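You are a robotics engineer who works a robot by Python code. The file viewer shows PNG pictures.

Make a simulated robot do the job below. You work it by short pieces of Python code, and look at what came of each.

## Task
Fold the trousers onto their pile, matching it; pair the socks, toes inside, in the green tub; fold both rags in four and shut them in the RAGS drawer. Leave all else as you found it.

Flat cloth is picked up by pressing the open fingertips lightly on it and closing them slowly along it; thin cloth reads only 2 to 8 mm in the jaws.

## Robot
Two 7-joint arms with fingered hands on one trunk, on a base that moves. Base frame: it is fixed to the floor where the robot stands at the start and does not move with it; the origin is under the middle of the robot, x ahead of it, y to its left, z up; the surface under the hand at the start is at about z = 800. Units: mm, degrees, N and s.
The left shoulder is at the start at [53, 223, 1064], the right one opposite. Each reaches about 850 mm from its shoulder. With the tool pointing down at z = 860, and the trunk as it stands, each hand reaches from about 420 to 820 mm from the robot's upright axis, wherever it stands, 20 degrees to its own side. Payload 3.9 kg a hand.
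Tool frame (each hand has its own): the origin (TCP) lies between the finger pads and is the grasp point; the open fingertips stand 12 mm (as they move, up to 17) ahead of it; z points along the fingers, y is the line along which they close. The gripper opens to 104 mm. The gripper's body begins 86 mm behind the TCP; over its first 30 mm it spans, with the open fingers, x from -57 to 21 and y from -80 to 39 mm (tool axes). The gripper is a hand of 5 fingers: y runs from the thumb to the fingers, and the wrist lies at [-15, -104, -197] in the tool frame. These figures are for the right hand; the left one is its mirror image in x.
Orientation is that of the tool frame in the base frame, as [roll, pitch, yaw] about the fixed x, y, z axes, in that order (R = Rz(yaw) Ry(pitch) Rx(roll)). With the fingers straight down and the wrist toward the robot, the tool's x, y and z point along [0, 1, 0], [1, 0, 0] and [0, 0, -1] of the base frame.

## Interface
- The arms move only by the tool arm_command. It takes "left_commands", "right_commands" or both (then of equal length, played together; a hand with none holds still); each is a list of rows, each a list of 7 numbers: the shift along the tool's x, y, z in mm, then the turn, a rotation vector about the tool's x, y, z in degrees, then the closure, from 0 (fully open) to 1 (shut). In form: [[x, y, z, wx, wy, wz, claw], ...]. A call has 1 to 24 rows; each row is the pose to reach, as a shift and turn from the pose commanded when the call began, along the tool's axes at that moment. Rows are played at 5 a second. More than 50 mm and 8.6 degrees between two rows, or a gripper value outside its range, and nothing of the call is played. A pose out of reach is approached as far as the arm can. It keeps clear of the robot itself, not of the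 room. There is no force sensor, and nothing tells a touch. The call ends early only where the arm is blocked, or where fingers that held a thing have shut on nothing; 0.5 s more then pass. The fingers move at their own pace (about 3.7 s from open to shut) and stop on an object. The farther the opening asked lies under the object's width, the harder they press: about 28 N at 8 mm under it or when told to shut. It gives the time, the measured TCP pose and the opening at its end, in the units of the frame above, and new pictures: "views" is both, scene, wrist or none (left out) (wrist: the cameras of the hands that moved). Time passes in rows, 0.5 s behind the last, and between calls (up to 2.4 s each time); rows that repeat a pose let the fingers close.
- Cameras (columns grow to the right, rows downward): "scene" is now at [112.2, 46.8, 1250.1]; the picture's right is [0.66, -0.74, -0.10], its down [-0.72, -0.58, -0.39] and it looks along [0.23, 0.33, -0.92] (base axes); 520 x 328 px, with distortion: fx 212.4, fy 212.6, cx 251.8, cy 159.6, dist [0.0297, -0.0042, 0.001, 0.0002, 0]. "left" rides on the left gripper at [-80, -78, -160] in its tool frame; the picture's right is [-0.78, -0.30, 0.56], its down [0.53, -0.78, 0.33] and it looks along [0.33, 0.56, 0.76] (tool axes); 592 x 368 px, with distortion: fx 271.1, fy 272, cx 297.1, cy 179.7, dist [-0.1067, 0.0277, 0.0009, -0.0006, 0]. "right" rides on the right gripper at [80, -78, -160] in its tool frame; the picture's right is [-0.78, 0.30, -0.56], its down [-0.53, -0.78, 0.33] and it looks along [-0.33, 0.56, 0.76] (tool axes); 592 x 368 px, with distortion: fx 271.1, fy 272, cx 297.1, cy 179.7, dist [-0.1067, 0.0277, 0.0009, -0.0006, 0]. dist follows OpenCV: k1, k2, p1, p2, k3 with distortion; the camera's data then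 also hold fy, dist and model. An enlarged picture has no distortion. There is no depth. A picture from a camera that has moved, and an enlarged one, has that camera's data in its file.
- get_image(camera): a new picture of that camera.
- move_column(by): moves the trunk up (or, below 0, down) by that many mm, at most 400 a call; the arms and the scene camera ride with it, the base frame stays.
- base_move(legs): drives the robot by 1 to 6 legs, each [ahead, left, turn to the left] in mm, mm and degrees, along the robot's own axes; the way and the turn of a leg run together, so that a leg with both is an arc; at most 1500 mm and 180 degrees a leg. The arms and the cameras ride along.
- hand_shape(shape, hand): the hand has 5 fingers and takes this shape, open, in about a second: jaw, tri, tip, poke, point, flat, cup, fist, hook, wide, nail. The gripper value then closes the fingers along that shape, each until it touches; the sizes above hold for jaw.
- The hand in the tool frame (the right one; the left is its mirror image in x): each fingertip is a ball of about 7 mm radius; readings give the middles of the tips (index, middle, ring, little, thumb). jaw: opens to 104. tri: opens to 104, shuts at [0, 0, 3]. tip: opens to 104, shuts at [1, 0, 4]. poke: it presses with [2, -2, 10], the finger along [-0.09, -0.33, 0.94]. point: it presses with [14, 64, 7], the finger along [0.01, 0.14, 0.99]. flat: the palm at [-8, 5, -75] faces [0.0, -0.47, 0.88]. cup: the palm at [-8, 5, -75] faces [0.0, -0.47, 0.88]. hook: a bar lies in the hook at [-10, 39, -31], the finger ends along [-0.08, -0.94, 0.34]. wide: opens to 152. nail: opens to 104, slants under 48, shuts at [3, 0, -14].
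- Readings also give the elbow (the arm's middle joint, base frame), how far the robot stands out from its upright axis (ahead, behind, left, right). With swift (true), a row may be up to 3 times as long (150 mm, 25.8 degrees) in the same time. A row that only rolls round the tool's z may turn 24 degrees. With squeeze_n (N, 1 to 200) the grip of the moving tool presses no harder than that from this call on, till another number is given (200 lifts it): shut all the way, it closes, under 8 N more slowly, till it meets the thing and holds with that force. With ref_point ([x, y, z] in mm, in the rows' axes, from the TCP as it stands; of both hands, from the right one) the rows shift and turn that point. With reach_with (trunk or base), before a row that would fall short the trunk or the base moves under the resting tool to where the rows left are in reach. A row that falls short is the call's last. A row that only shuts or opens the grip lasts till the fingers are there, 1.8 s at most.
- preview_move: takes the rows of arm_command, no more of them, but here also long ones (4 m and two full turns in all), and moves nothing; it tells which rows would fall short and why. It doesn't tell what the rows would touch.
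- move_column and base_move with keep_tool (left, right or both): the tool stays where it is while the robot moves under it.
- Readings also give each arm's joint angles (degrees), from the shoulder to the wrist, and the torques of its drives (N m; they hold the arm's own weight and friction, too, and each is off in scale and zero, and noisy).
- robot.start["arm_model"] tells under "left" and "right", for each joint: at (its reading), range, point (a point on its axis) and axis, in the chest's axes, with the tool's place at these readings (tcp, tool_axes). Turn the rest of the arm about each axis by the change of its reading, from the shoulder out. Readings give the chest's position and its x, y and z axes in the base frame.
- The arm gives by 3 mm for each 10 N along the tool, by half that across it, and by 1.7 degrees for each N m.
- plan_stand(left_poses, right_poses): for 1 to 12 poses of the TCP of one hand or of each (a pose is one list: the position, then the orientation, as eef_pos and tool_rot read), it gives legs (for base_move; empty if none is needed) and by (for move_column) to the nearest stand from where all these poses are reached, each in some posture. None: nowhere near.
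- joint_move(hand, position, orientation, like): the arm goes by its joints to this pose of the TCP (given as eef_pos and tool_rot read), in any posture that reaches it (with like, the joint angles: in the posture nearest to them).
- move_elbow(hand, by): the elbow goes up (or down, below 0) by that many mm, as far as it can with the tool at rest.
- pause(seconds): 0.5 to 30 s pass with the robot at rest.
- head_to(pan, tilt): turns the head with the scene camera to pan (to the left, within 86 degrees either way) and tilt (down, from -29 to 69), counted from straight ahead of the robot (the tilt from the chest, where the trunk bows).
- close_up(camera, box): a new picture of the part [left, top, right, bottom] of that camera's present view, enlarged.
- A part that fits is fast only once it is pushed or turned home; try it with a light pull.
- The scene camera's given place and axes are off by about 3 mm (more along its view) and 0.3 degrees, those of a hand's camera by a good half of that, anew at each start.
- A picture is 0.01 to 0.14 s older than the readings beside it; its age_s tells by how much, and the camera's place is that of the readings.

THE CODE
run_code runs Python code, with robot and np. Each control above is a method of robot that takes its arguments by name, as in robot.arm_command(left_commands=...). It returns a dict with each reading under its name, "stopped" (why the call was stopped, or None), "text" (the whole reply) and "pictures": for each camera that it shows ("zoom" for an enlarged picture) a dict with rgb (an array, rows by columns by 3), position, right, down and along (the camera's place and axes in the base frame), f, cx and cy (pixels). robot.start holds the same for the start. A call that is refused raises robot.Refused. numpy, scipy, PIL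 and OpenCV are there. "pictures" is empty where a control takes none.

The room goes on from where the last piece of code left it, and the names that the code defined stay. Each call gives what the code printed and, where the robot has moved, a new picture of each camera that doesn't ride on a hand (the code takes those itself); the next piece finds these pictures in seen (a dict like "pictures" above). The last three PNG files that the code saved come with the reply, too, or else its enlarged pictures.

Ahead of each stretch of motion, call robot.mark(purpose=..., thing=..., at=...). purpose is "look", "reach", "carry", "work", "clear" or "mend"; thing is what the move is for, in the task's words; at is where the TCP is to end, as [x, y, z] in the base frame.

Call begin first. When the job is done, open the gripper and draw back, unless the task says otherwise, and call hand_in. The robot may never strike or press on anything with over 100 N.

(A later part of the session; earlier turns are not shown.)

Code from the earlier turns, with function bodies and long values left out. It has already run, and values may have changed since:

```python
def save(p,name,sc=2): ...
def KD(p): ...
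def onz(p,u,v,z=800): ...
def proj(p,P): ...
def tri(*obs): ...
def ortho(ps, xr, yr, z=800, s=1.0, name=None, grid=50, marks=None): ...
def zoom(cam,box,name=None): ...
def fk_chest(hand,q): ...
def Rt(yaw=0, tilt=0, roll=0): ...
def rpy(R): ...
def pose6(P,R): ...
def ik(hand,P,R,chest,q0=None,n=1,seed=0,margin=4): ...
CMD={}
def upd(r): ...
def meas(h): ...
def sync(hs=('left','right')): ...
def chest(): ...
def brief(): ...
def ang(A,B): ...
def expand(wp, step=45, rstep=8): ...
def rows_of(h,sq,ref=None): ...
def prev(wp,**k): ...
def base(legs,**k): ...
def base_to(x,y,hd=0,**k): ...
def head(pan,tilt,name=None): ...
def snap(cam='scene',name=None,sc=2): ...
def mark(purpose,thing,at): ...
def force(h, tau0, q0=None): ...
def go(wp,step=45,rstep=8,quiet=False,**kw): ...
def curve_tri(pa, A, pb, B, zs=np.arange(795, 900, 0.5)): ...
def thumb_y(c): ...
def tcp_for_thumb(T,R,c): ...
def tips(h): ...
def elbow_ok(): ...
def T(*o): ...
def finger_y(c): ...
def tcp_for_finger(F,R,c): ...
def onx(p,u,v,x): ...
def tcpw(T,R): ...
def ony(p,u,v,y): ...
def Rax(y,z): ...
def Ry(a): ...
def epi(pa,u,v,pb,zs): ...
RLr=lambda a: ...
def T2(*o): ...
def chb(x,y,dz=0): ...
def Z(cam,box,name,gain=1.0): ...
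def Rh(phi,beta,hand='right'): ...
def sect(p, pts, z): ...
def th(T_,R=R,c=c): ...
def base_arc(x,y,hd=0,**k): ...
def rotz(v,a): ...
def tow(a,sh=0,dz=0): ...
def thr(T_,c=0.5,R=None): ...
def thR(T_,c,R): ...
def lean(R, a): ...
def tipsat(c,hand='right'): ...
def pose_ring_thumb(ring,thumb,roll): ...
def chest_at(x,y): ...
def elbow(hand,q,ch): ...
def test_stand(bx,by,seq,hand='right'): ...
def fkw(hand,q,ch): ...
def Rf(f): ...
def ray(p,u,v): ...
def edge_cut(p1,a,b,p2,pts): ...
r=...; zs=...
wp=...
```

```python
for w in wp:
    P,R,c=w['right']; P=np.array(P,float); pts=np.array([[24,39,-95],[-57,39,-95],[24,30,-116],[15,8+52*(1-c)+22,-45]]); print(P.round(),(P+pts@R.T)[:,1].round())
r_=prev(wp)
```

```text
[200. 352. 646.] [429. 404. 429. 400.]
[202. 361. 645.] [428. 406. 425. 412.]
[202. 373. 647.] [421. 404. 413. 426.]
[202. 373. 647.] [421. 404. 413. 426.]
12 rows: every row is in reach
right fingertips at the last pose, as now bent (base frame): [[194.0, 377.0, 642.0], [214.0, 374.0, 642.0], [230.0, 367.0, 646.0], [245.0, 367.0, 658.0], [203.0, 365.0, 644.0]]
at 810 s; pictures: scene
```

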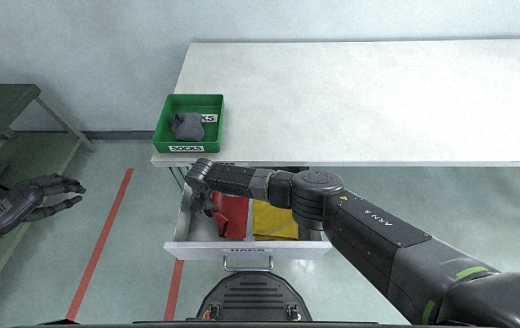

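```python
wp0=[{'right':([200,350,648],Rt(70,-24),1),'n':4}]
go(wp0)
r=snap('right','r'); zs=Z('scene',[175,160,295,250],'zs',1.3)
```

```text
t 811.4 stopped None base [-172.4, 212.1, -0.0] chest [-189.7, 216.5, 1175.0]
  left [163.2, 655.0, 879.8] [134.8, 0.2, 54.5] w 10.1 cmd [163.2 654.7 880. ] 0.9 q [-34, 41, 39, 98, 133, -58, -87] elb [-274.0, 660.0, 970.0]
  right [200.4, 350.4, 647.8] [-155.8, -0.2, 160.2] w 0.0 cmd [200. 350. 648.] 1.0 q [53, -10, -91, 54, 54, -60, -1] elb [95.0, 67.0, 971.0]
at 811 s; pictures: scene, r.png, zs.png
```

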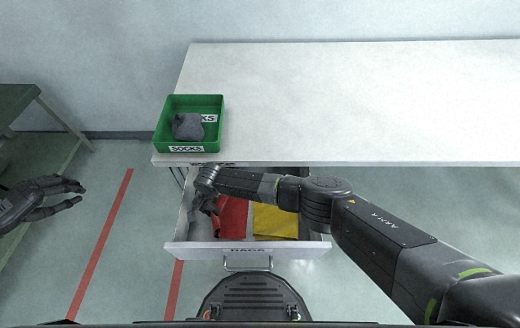

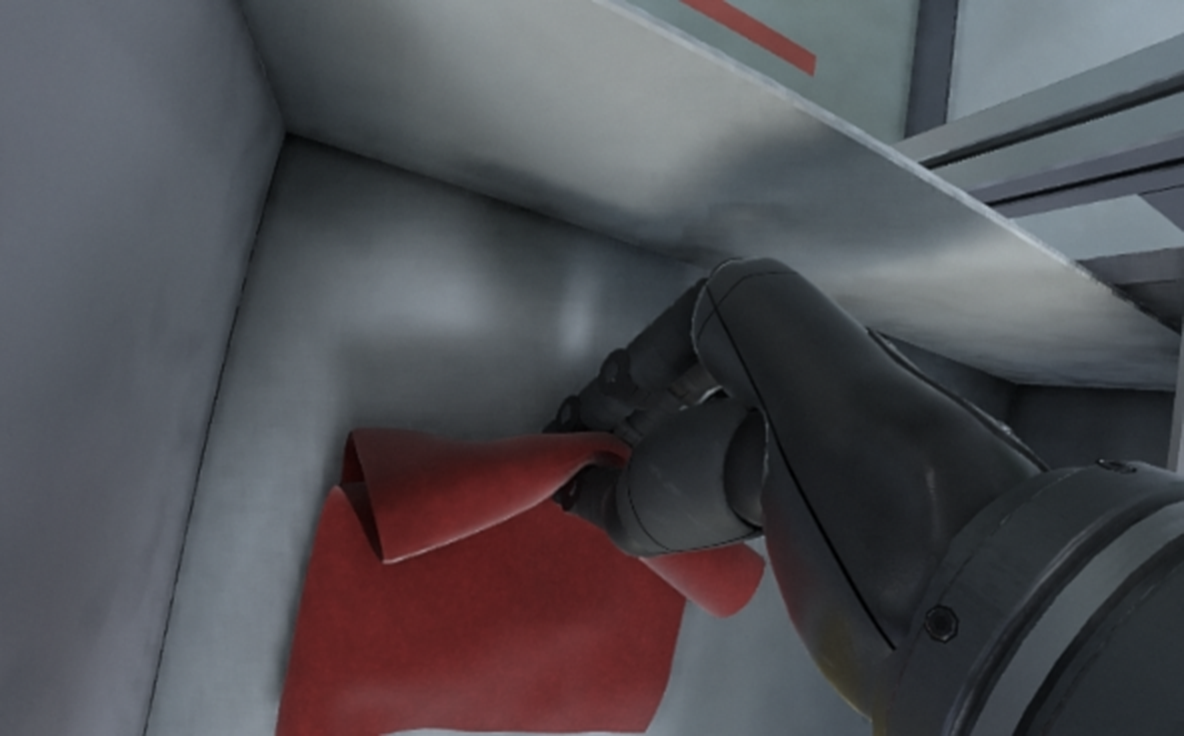

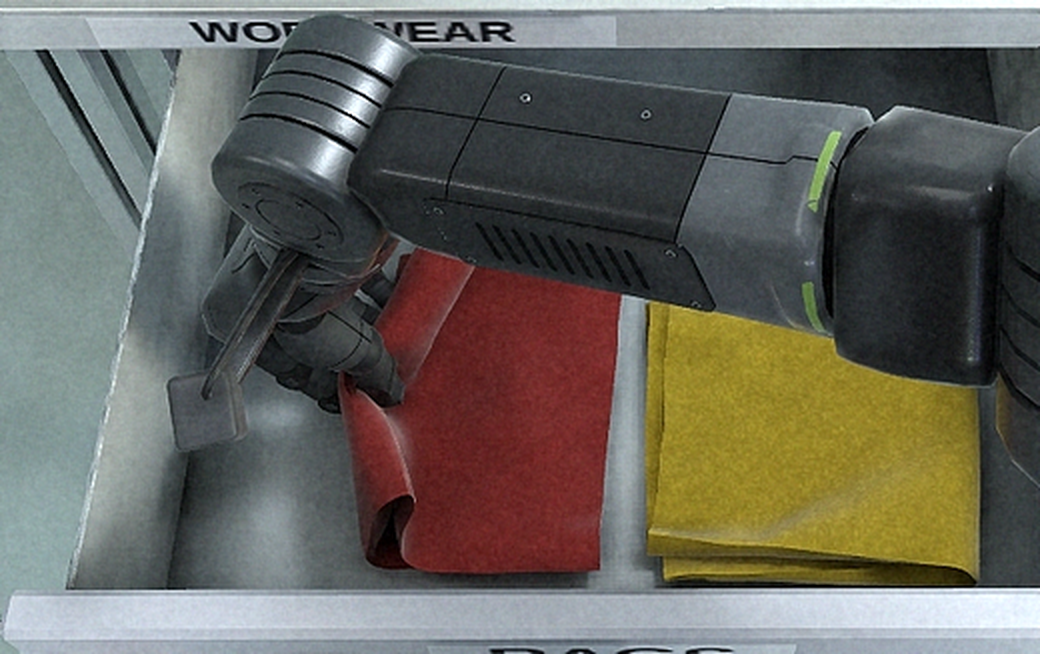

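```python
print(tips('right')[4])
wp=[{'right':thR([197,344,647],.85,Rt(74,-15)),'n':3},{'right':thR([197,346,646],.63,Rt(79,-2)),'n':4},{'right':thR([197,353,641],.6,Rt(82,6)),'n':2},{'right':thR([197,359,637],.6,Rt(84,12)),'n':2}]
for w in wp:
    P,R,c=w['right']; P=np.array(P,float); pts=np.array([[24,39,-95],[-57,39,-95],[24,30,-116],[15,8+52*(1-c)+22,-45],[6,8+52*(1-c)+14,-15]]); print(P.round(),(P+pts@R.T)[:,1].round())
r_=prev(wp)
if 'every row' in r_['text']:
    mark('clear','red rag',wp[-1]['right'][0])
    go(wp)
    r=snap('right','r'); zs=Z('scene',[175,160,295,250],'zs',1.3)
```

```text
[198.6 341.4 648.6]
[201. 359. 646.] [426. 404. 423. 410. 392.]
[202. 373. 648.] [419. 403. 411. 426. 415.]
[201. 381. 647.] [413. 402. 402. 429. 422.]
[200. 386. 646.] [407. 399. 394. 428. 426.]
11 rows: every row is in reach
right fingertips at the last pose, as now bent (base frame): [[192.0, 390.0, 642.0], [212.0, 390.0, 643.0], [228.0, 384.0, 645.0], [243.0, 382.0, 658.0], [202.0, 379.0, 641.0]]
t 814.0 stopped None base [-172.4, 212.1, -0.0] chest [-189.9, 215.9, 1175.3]
  left [163.1, 654.9, 879.9] [134.8, 0.2, 54.5] w 10.1 cmd [163.2 654.7 880. ] 0.9 q [-34, 41, 39, 98, 133, -58, -87] elb [-274.0, 660.0, 970.0]
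  right [200.3, 387.0, 645.8] [168.2, 0.1, 174.1] w 42.0 cmd [199.9 386.4 645.9] 0.6 q [45, 3, -86, 62, 78, -27, -42] elb [72.0, -7.0, 933.0]
at 814 s; pictures: scene, r.png, zs.png
```

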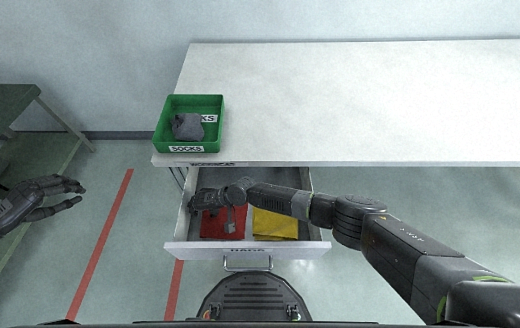

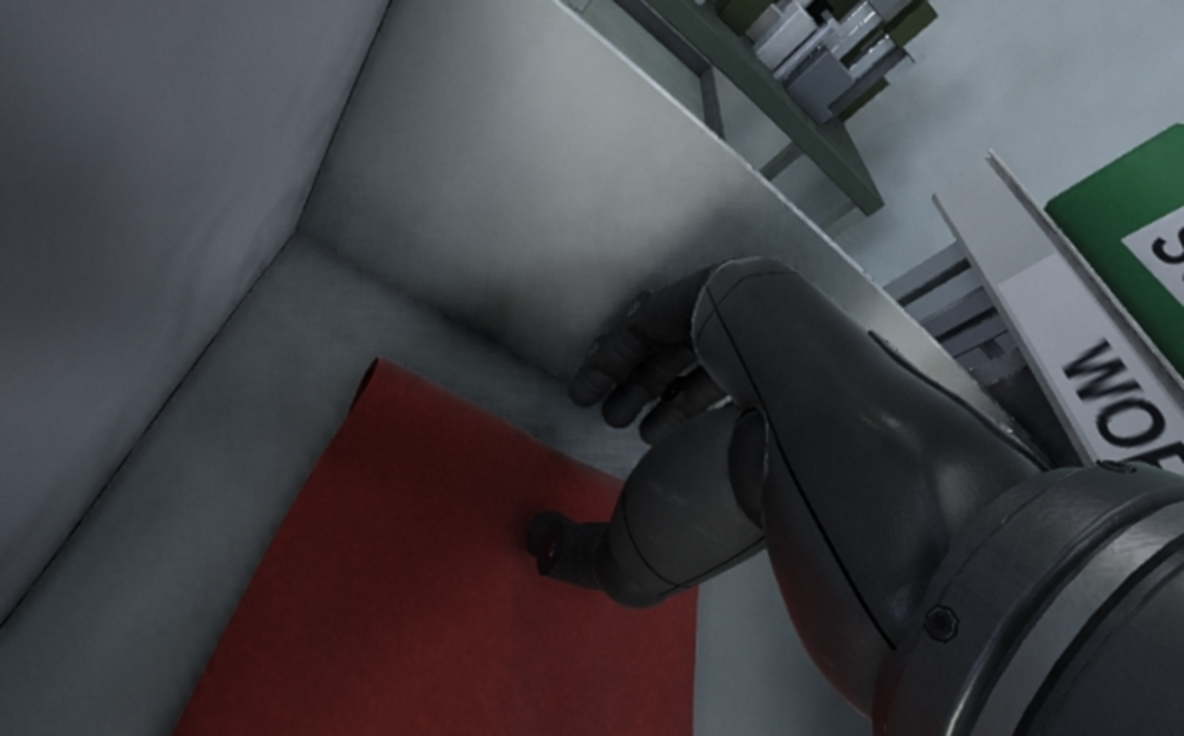

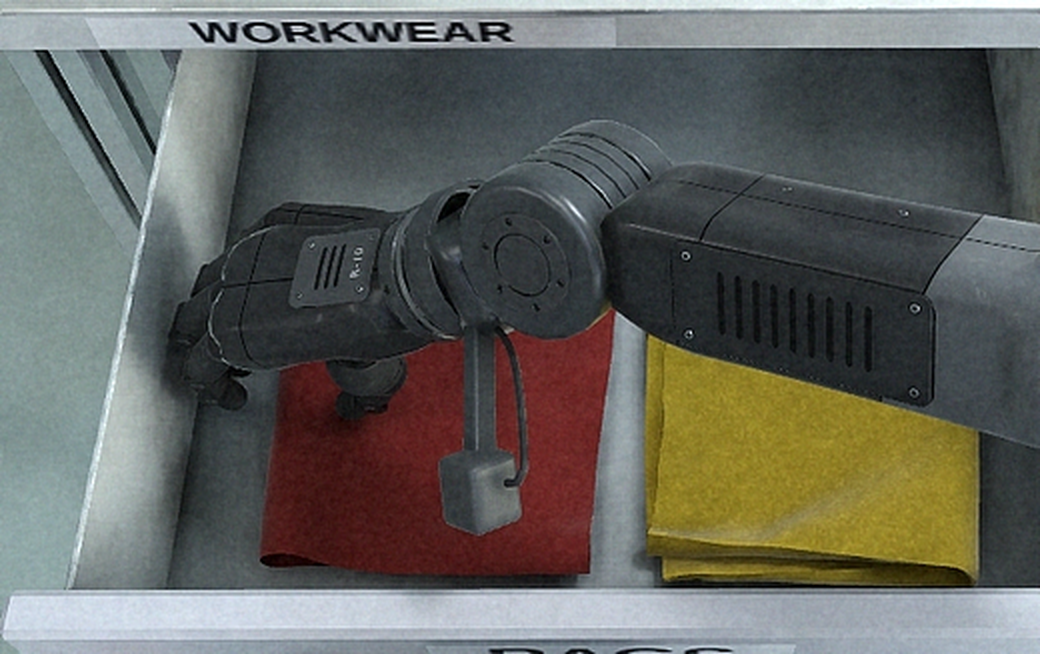

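```python
P0,R0,c0=CMD['right']
wp=[{'right':(P0+[0,-6,25],R0,.6),'n':2},{'right':([205,250,765],Rt(84,22),.45)},{'right':([210,130,810],Rt(80,25),.3)}]
r_=prev(wp)
if 'every row' in r_['text']:
    mark('clear','red rag',[210,130,810])
    go(wp)
    r=snap('right','r'); zs=Z('scene',[185,180,305,250],'zs',1.3)
```

```text
9 rows: every row is in reach
right fingertips at the last pose, as now bent (base frame): [[209.0, 158.0, 818.0], [226.0, 155.0, 818.0], [242.0, 150.0, 822.0], [257.0, 144.0, 833.0], [206.0, 106.0, 795.0]]
t 816.4 stopped None base [-172.4, 212.1, -0.0] chest [-189.9, 214.5, 1174.8]
  left [163.0, 654.9, 880.0] [134.8, 0.2, 54.5] w 10.1 cmd [163.2 654.7 880. ] 0.9 q [-33, 41, 39, 97, 133, -58, -87] elb [-274.0, 660.0, 970.0]
  right [210.0, 130.3, 810.2] [155.2, 0.3, 170.2] w 71.8 cmd [210. 130. 810.] 0.3 q [41, 53, -67, 105, 111, -34, -66] elb [-12.0, -260.0, 1013.0]
at 816 s; pictures: scene, r.png, zs.png
```

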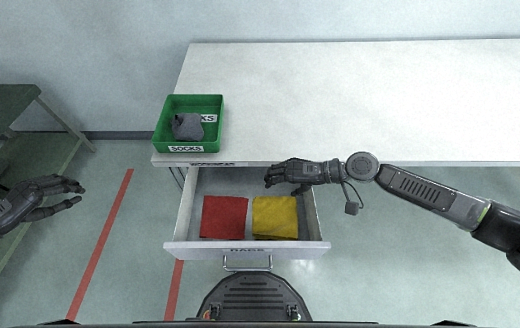

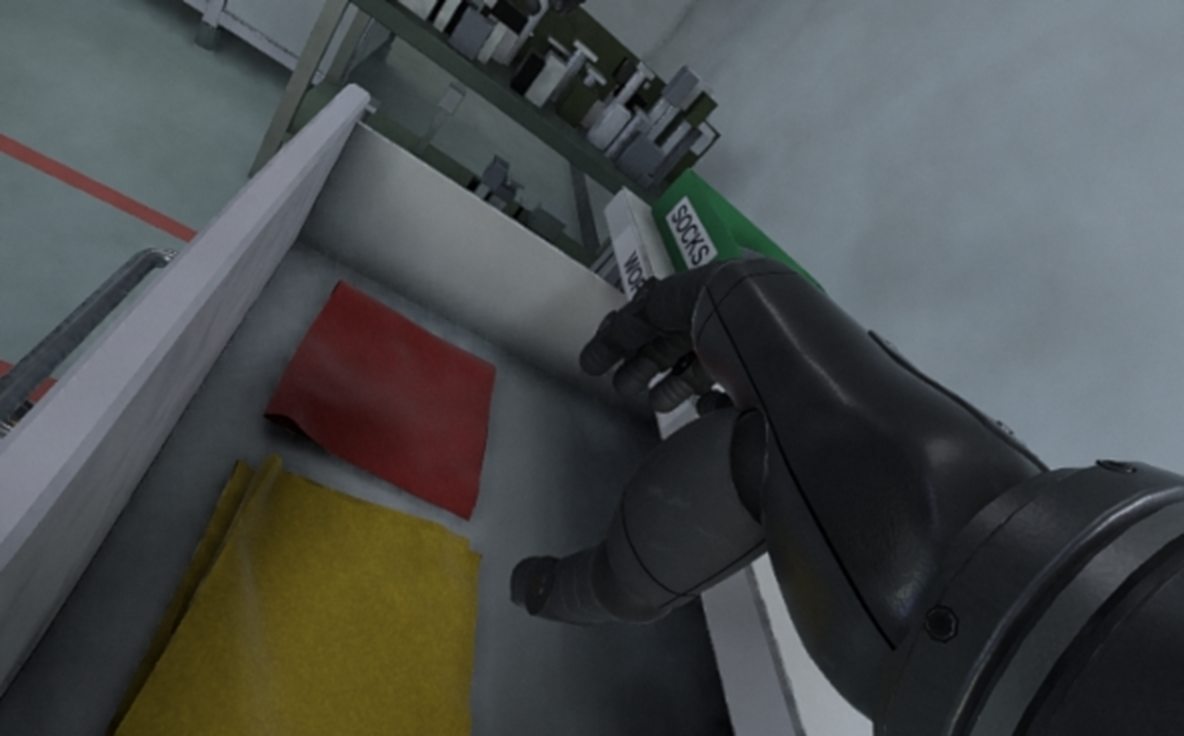

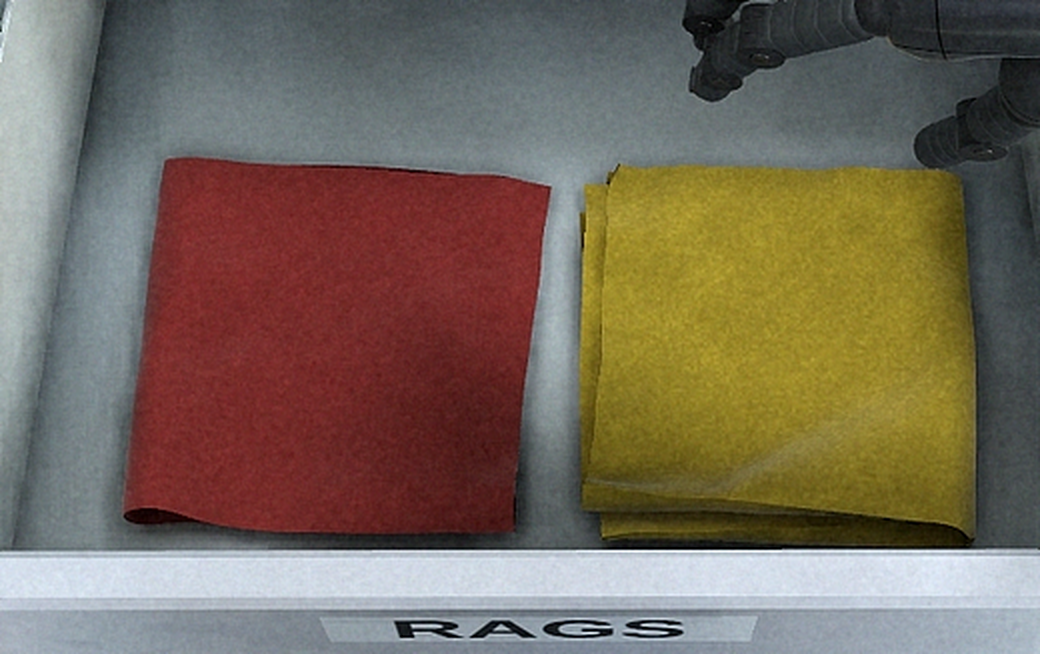

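```python
zr=Z('right',[120,130,260,270],'zr',3.0)
zr2=Z('right',[125,190,245,270],'zr2',3.2)
ortho([zs],(90,320),(20,440),z=630,s=2.5,name='o2',grid=25);
```

```text
at 816 s; pictures: zr.png, zr2.png, o2.png
```

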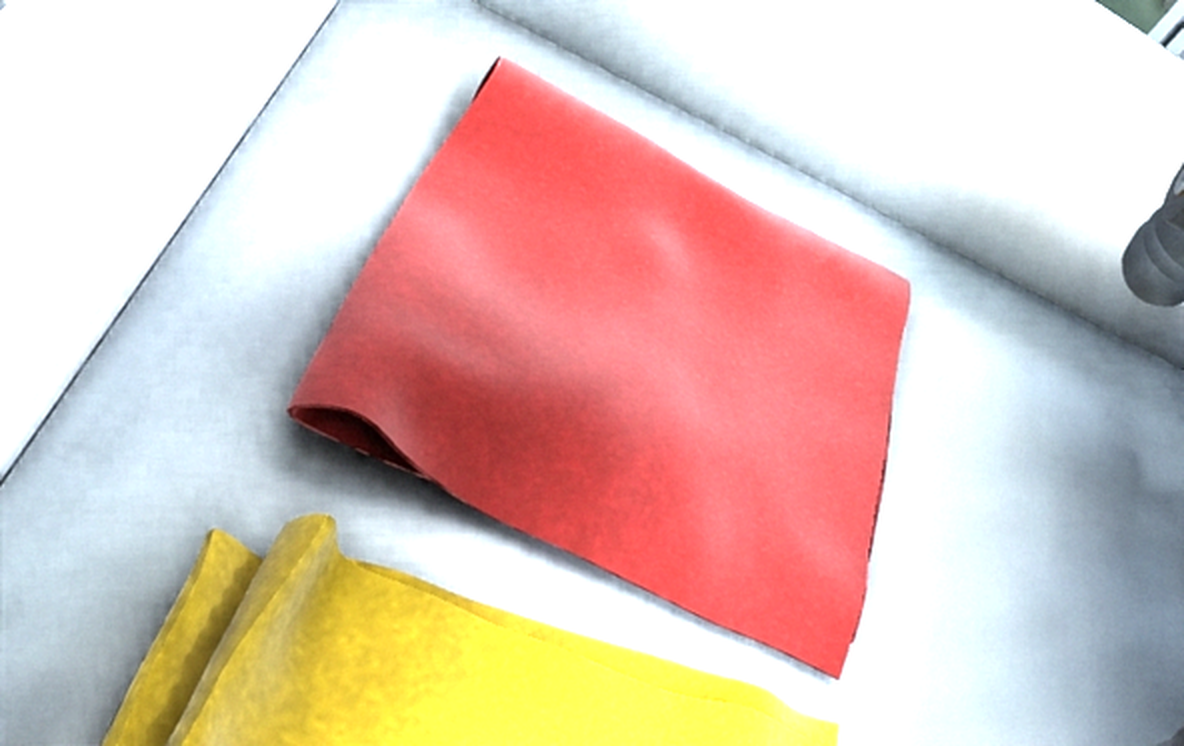

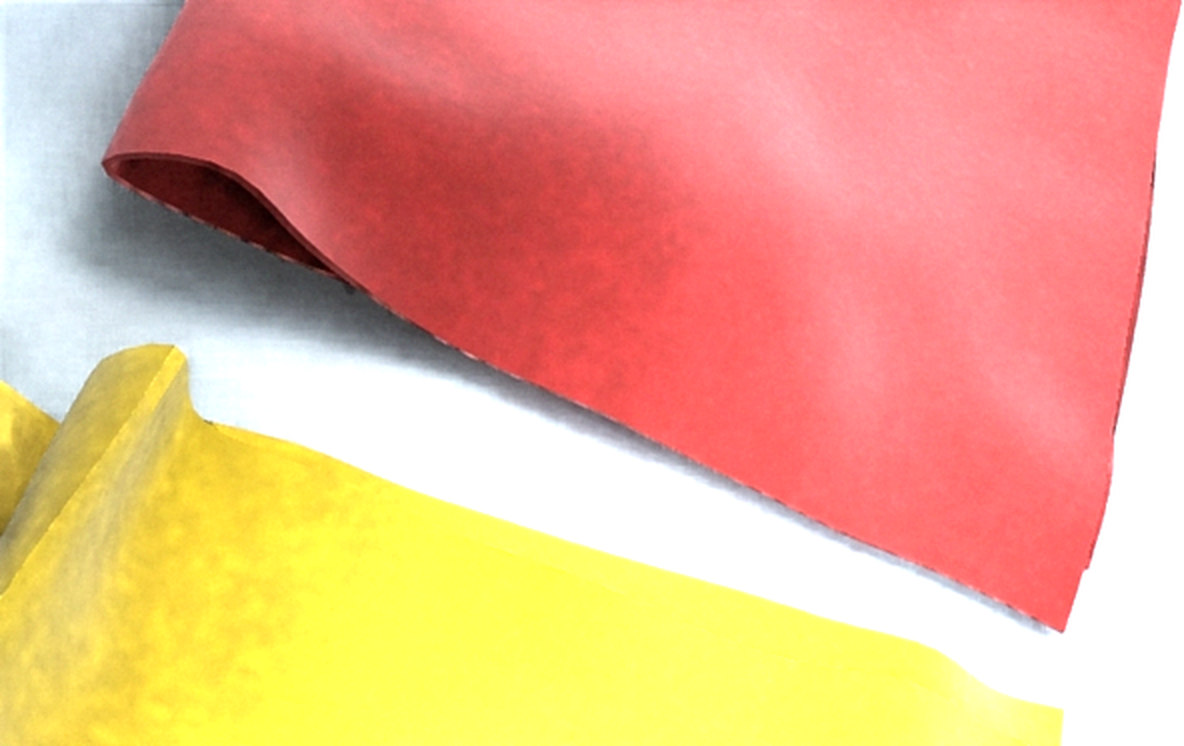

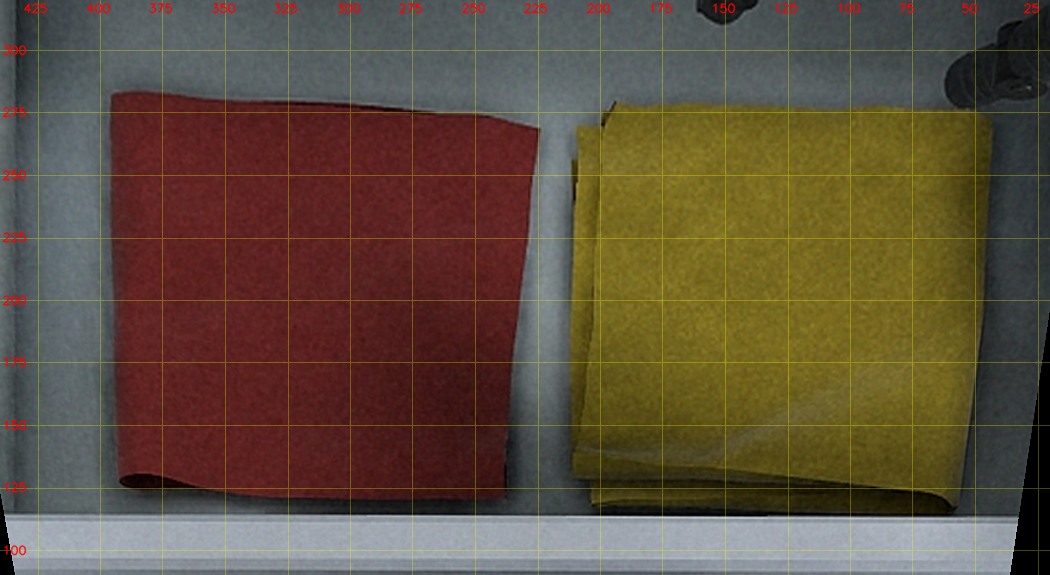

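```python
zr=Z('right',[200,205,270,268],'zr',2.2)
zr2=Z('right',[125,195,200,250],'zr2',3.0)
z5=Z('scene',[215,188,260,215],'z5',1.6)
```

```text
at 816 s; pictures: zr.png, zr2.png, z5.png
```

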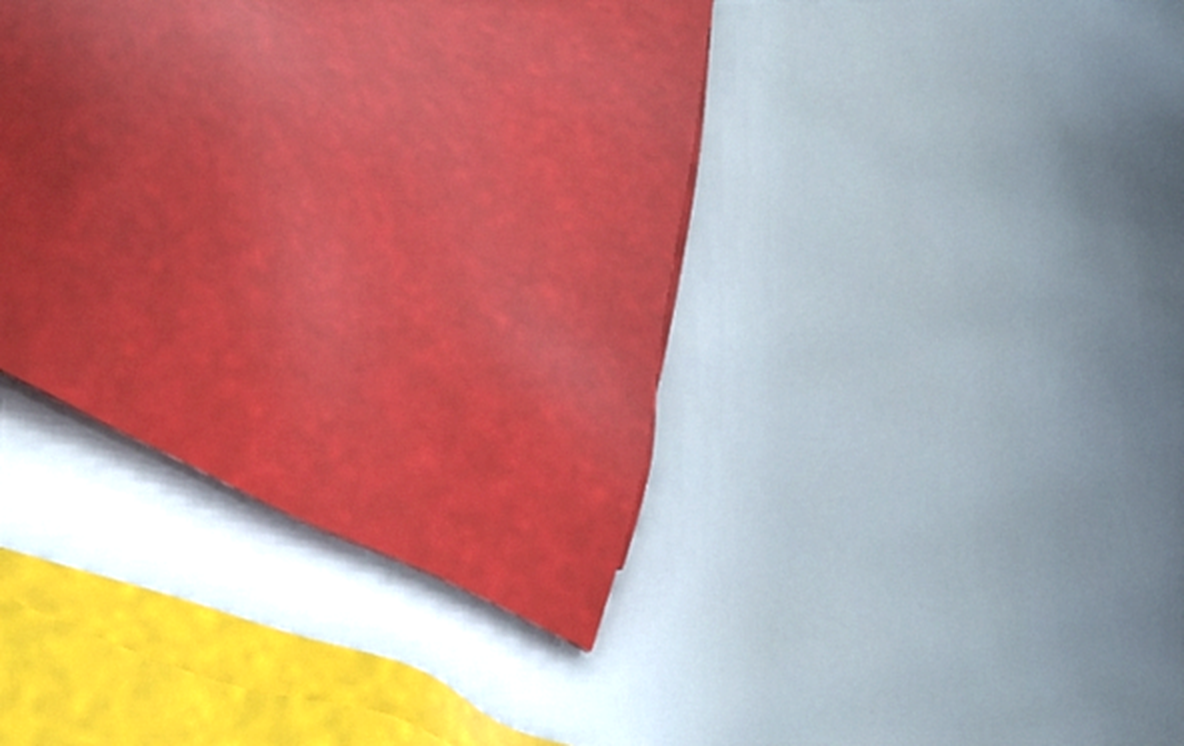

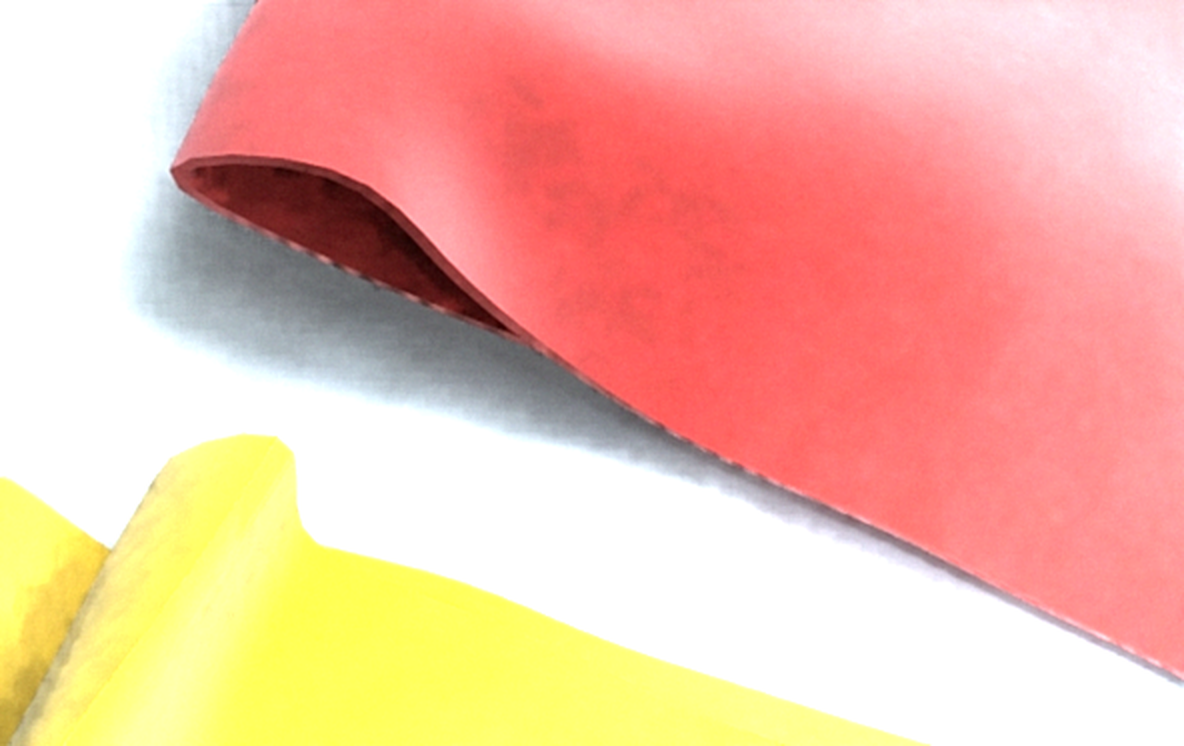

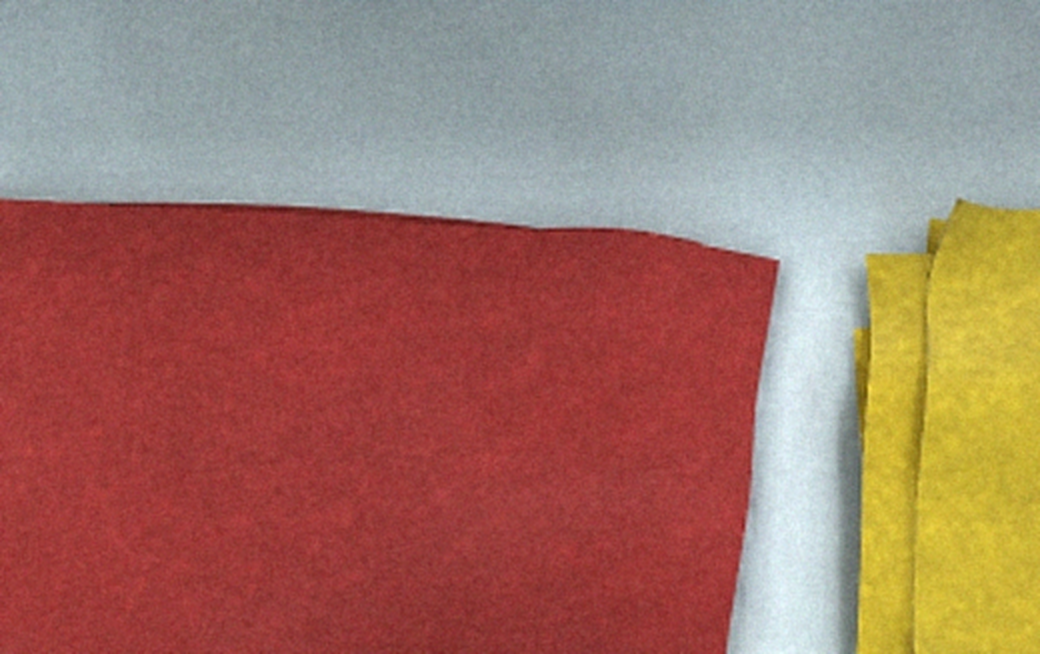

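```python
wp=[{'right':([228,70,805],Rt(85,52),.2)}]
P,R,c=wp[0]['right']; print(np.array(P)+R@[80,-78,-160],np.array(P)+R@[-15,-104,-197],np.array(P)+tipsat(.2)@R.T)
r_=prev(wp)
if 'every row' in r_['text']:
    mark('look','red rag',P)
    go(wp)
    r=snap('right','r'); uv=proj(r,[[120,240,630],[280,230,625],[120,390,630],[280,390,630]]); print(uv)
    zr=Z('right',[int(uv[:,0].min()-12),int(uv[:,1].min()-8),int(uv[:,0].max()+12),int(min(367,uv[:,1].max()+12))],'zr',2.2)
```

```text
[133.1 -96.5 842. ] [ 223.8 -149.7  844.3] [[224.9 103.  841.2]
 [242.  101.9 840.9]
 [258.4  98.1 843.9]
 [272.1  83.3 853.4]
 [225.5  41.4 764.9]]
4 rows: every row is in reach
right fingertips at the last pose, as now bent (base frame): [[225.0, 100.0, 836.0], [242.0, 99.0, 837.0], [259.0, 95.0, 840.0], [272.0, 83.0, 848.0], [227.0, 46.0, 768.0]]
t 818.3 stopped None base [-172.4, 212.1, -0.0] chest [-190.2, 214.1, 1174.5]
  left [162.8, 654.5, 880.2] [134.8, 0.2, 54.5] w 10.1 cmd [163.2 654.7 880. ] 0.9 q [-34, 41, 39, 98, 133, -58, -87] elb [-274.0, 660.0, 969.0]
  right [228.7, 70.4, 805.2] [127.9, -0.1, 175.0] w 81.9 cmd [228.  70. 805.] 0.2 q [23, 43, -41, 77, 146, -67, -109] elb [-49.0, -226.0, 948.0]
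[[ 96.4 245.4]
 [210.  301.1]
 [127.1 203. ]
 [208.5 243.5]]
at 818 s; pictures: scene, r.png, zr.png
```

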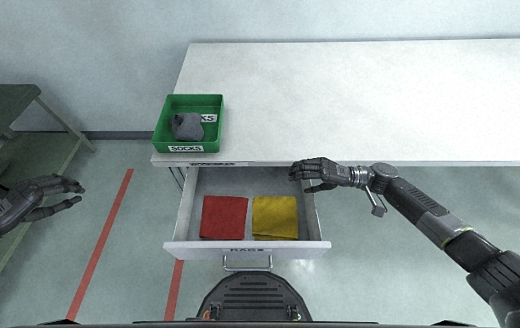

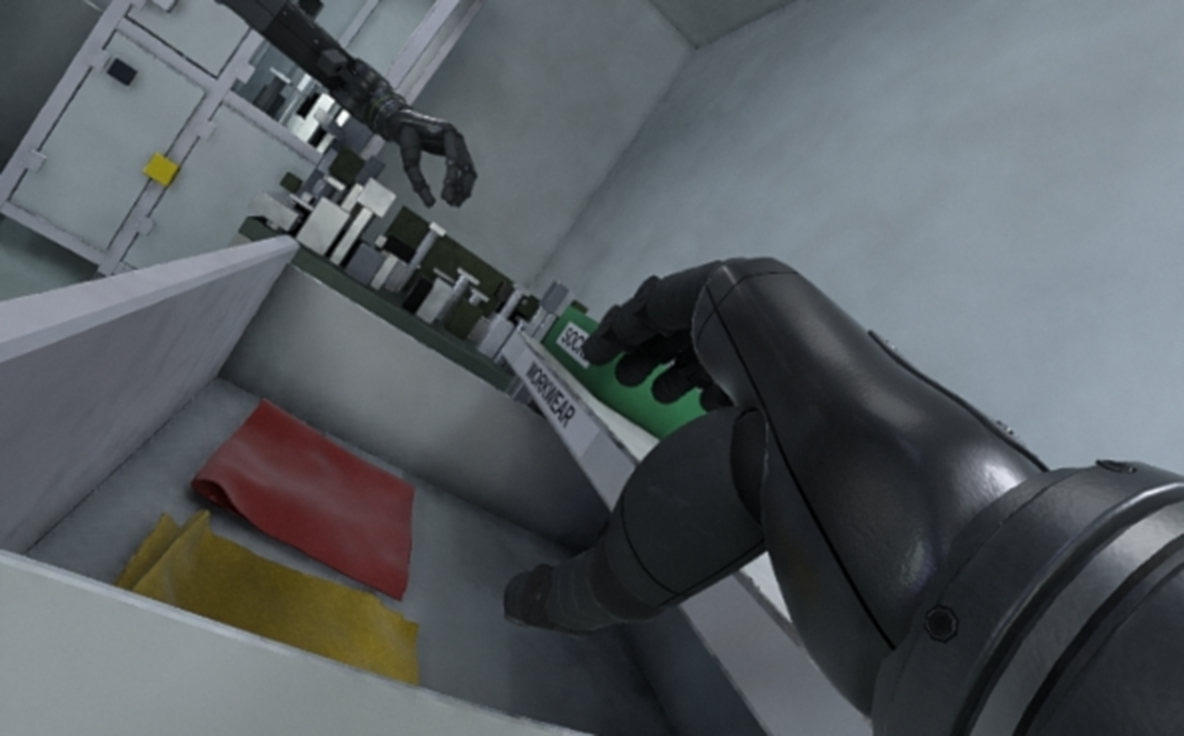

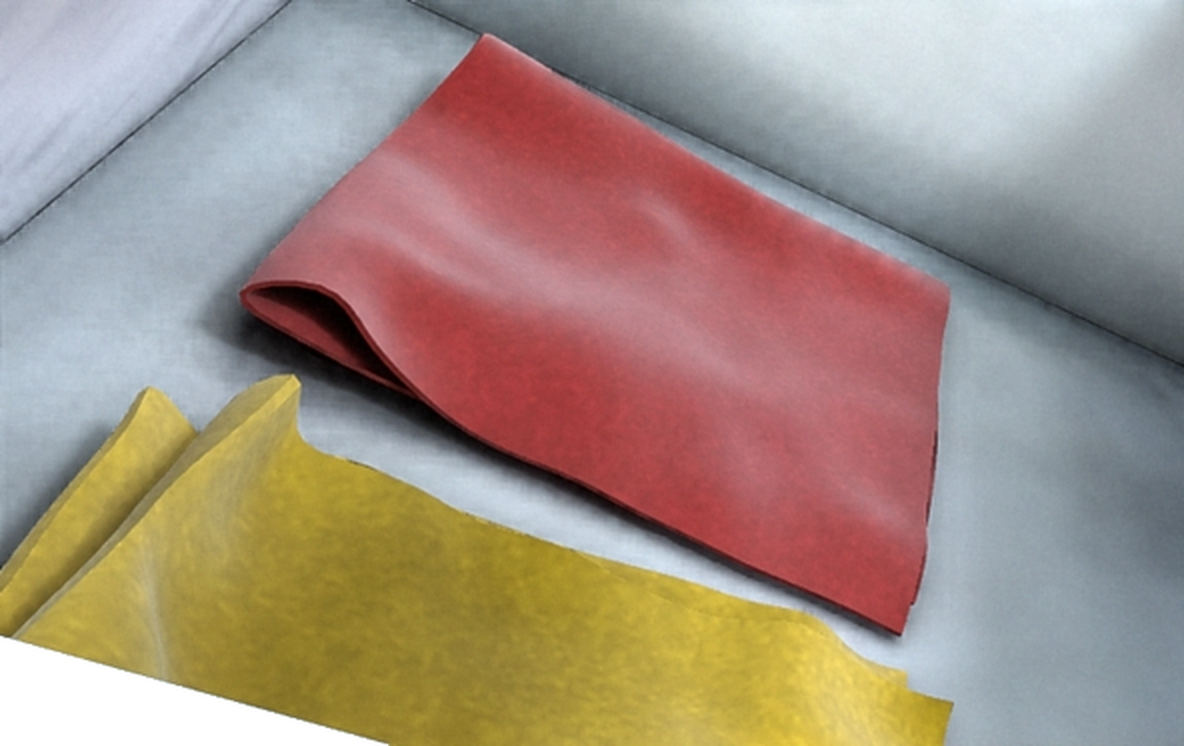

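```python
zs=Z('scene',[195,188,265,245],'zs',1.6)
zq=Z('right',[90,215,165,285],'zq',3.0)
zf=Z('right',[170,235,230,305],'zf',2.6)
```

```text
at 818 s; pictures: zs.png, zq.png, zf.png
```

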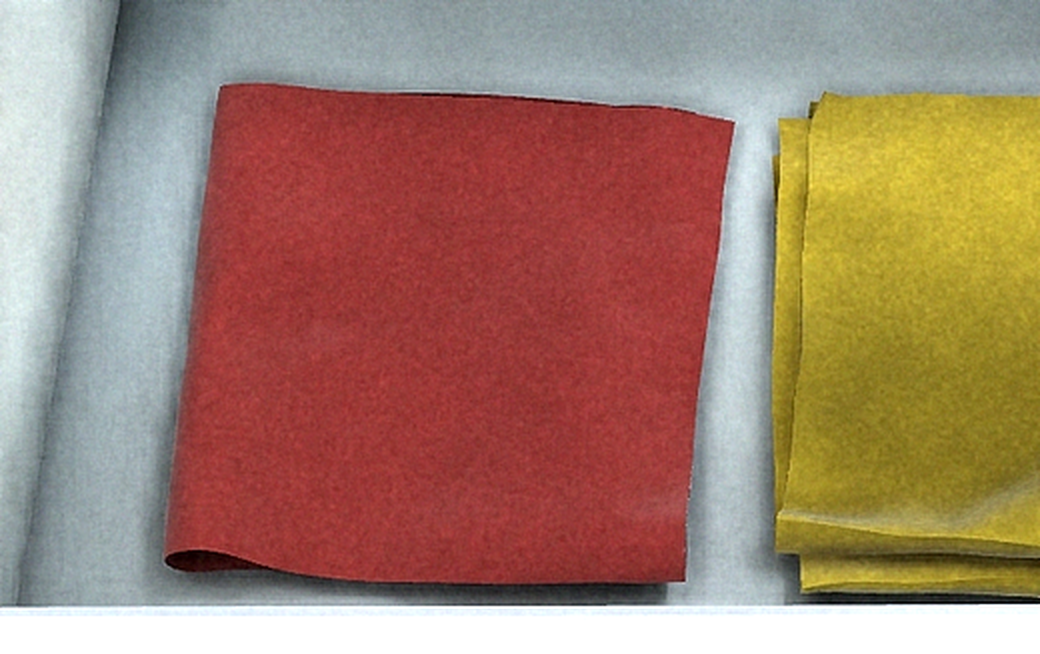

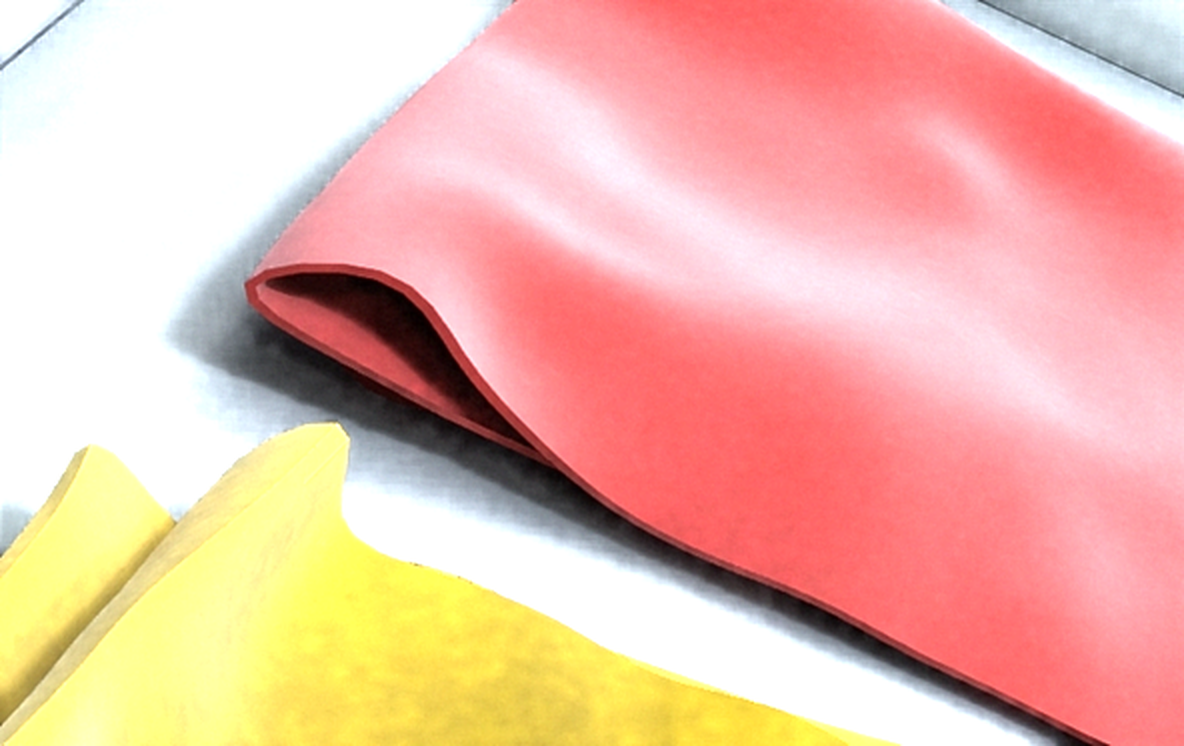

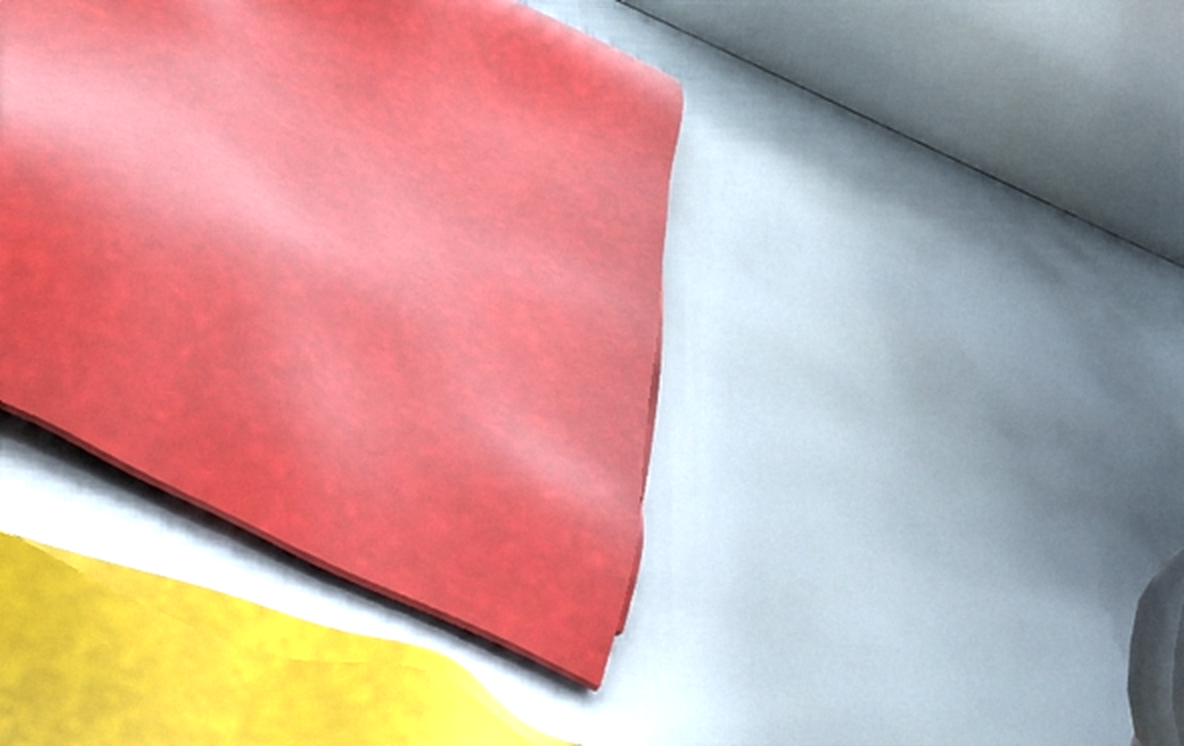

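```python
print('top corner',T2((zf,598,688),(zs,734,122)))
print('l3 corner',T2((zf,622,633),(zs,700,113)))
print('sliver end',T2((zf,641,503),(zs,615,105)))
print('fold far',T2((zf,682,92),(zs,224,84)))
print('fold near',T2((zr,486,35),(zs,170,553)))
print('roll end',T2((zq,247,288),(zs,685,580)))
print('roll end top',T2((zq,395,277),(zs,686,520)))
# far edge profile
edge_cut(zs,(224,84),(420,93),zf,[(682,110),(674,170),(666,240),(661,310)])
edge_cut(zs,(420,96),(615,106),zf,[(655,360),(647,440),(640,500)])
for zz_ in (635,640,645): print(zz_,onz(zr,600/2,100/2,zz_),onz(zr,800/2,205/2,zz_))
```

```text
top corner (array([267.8, 224.1, 625.3]), [2.3, 2.3])
l3 corner (array([270.8, 235.4, 626.1]), [2.3, 2.3])
sliver end (array([273.2, 263.7, 627.2]), [2.4, 2.4])
fold far (array([281.7, 394.6, 627.4]), [2.1, 2.1])
fold near (array([124.9, 388. , 640.7]), [1.3, 1.3])
roll end (array([118.1, 237.3, 635.9]), [1.1, 1.1])
roll end top (array([131.4, 236.8, 644.5]), [2.5, 2.5])
[322.4 529.5 563.3]
[329.4 529.4 548.9]
[334.3 518.5 537.4]
[332.1 485.1 538.3]
[330.6 464.7 537.8]
[331.6 442.1 532.9]
[334.9 433.3 525.1]
635 [158.4 393.5 635. ] [222.5 386.5 635. ]
640 [157.8 381.7 640. ] [220.4 374.9 640. ]
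645 [157.3 369.9 645. ] [218.2 363.2 645. ]
at 818 s; pictures: none, as the robot has not moved
```

```python
Rw=Rt(88,5,6)
print((np.array([225,364,639.5])+tipsat(1)@Rw.T).round(1))
wp=[{'right':([226,200,770],Rt(87,30,2),.7),'n':5},{'right':([225,330,690],Rt(88,10,5),1),'n':6},{'right':([225,362,655],Rw,1),'n':3},{'right':([225,366,639.5],Rw,1),'n':2}]
wp2=[{'right':([225,386,639.5],Rw,1),'n':5}]
r_=prev(wp+wp2)
if 'every row' in r_['text']:
    mark('mend','red rag',[225,400,640])
    go(wp); print(tips('right'))
    za=Z('scene',[195,188,265,245],'za',1.6)
    go(wp2); print(tips('right'))
    zb=Z('scene',[195,188,265,245],'zb',1.6)
    r=snap('right','r')
```

```text
[[218.9 371.5 636.8]
 [235.8 371.  635. ]
 [252.1 371.3 637.4]
 [268.3 371.8 647.9]
 [224.4 356.3 635.8]]
21 rows: every row is in reach
right fingertips at the last pose, as now bent (base frame): [[221.0, 435.0, 640.0], [238.0, 434.0, 639.0], [255.0, 434.0, 641.0], [270.0, 431.0, 653.0], [224.0, 337.0, 632.0]]
t 822.1 stopped None base [-172.4, 212.1, -0.0] chest [-189.7, 216.1, 1175.1]
  left [163.2, 654.9, 879.8] [134.8, 0.2, 54.5] w 10.1 cmd [163.2 654.7 880. ] 0.9 q [-34, 41, 39, 98, 133, -58, -87] elb [-274.0, 660.0, 970.0]
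  right [226.1, 366.5, 638.8] [175.0, -6.0, 178.3] w 0.0 cmd [225.  366.  639.5] 1.0 q [49, -3, -84, 47, 94, -40, -57] elb [89.0, 25.0, 953.0]
[[220.1 369.4 636.2]
 [236.7 367.9 634.7]
 [254.6 365.8 634.8]
 [270.  367.  646.7]
 [226.2 362.8 635.7]]
t 824.2 stopped None base [-172.4, 212.1, -0.0] chest [-189.7, 216.3, 1175.1]
  left [163.2, 654.9, 879.8] [134.8, 0.2, 54.5] w 10.1 cmd [163.2 654.7 880. ] 0.9 q [-34, 41, 39, 98, 133, -58, -87] elb [-274.0, 660.0, 970.0]
  right [225.2, 386.2, 639.2] [175.0, -5.9, 178.3] w 0.0 cmd [225.  386.  639.5] 1.0 q [49, -7, -84, 43, 93, -40, -58] elb [86.0, 47.0, 955.0]
[[217.6 384.8 637.2]
 [237.3 389.2 634.5]
 [253.7 385.5 635.3]
 [269.1 386.7 647.1]
 [228.3 389.  638.9]]
at 826 s; pictures: scene, za.png, zb.png, r.png
```

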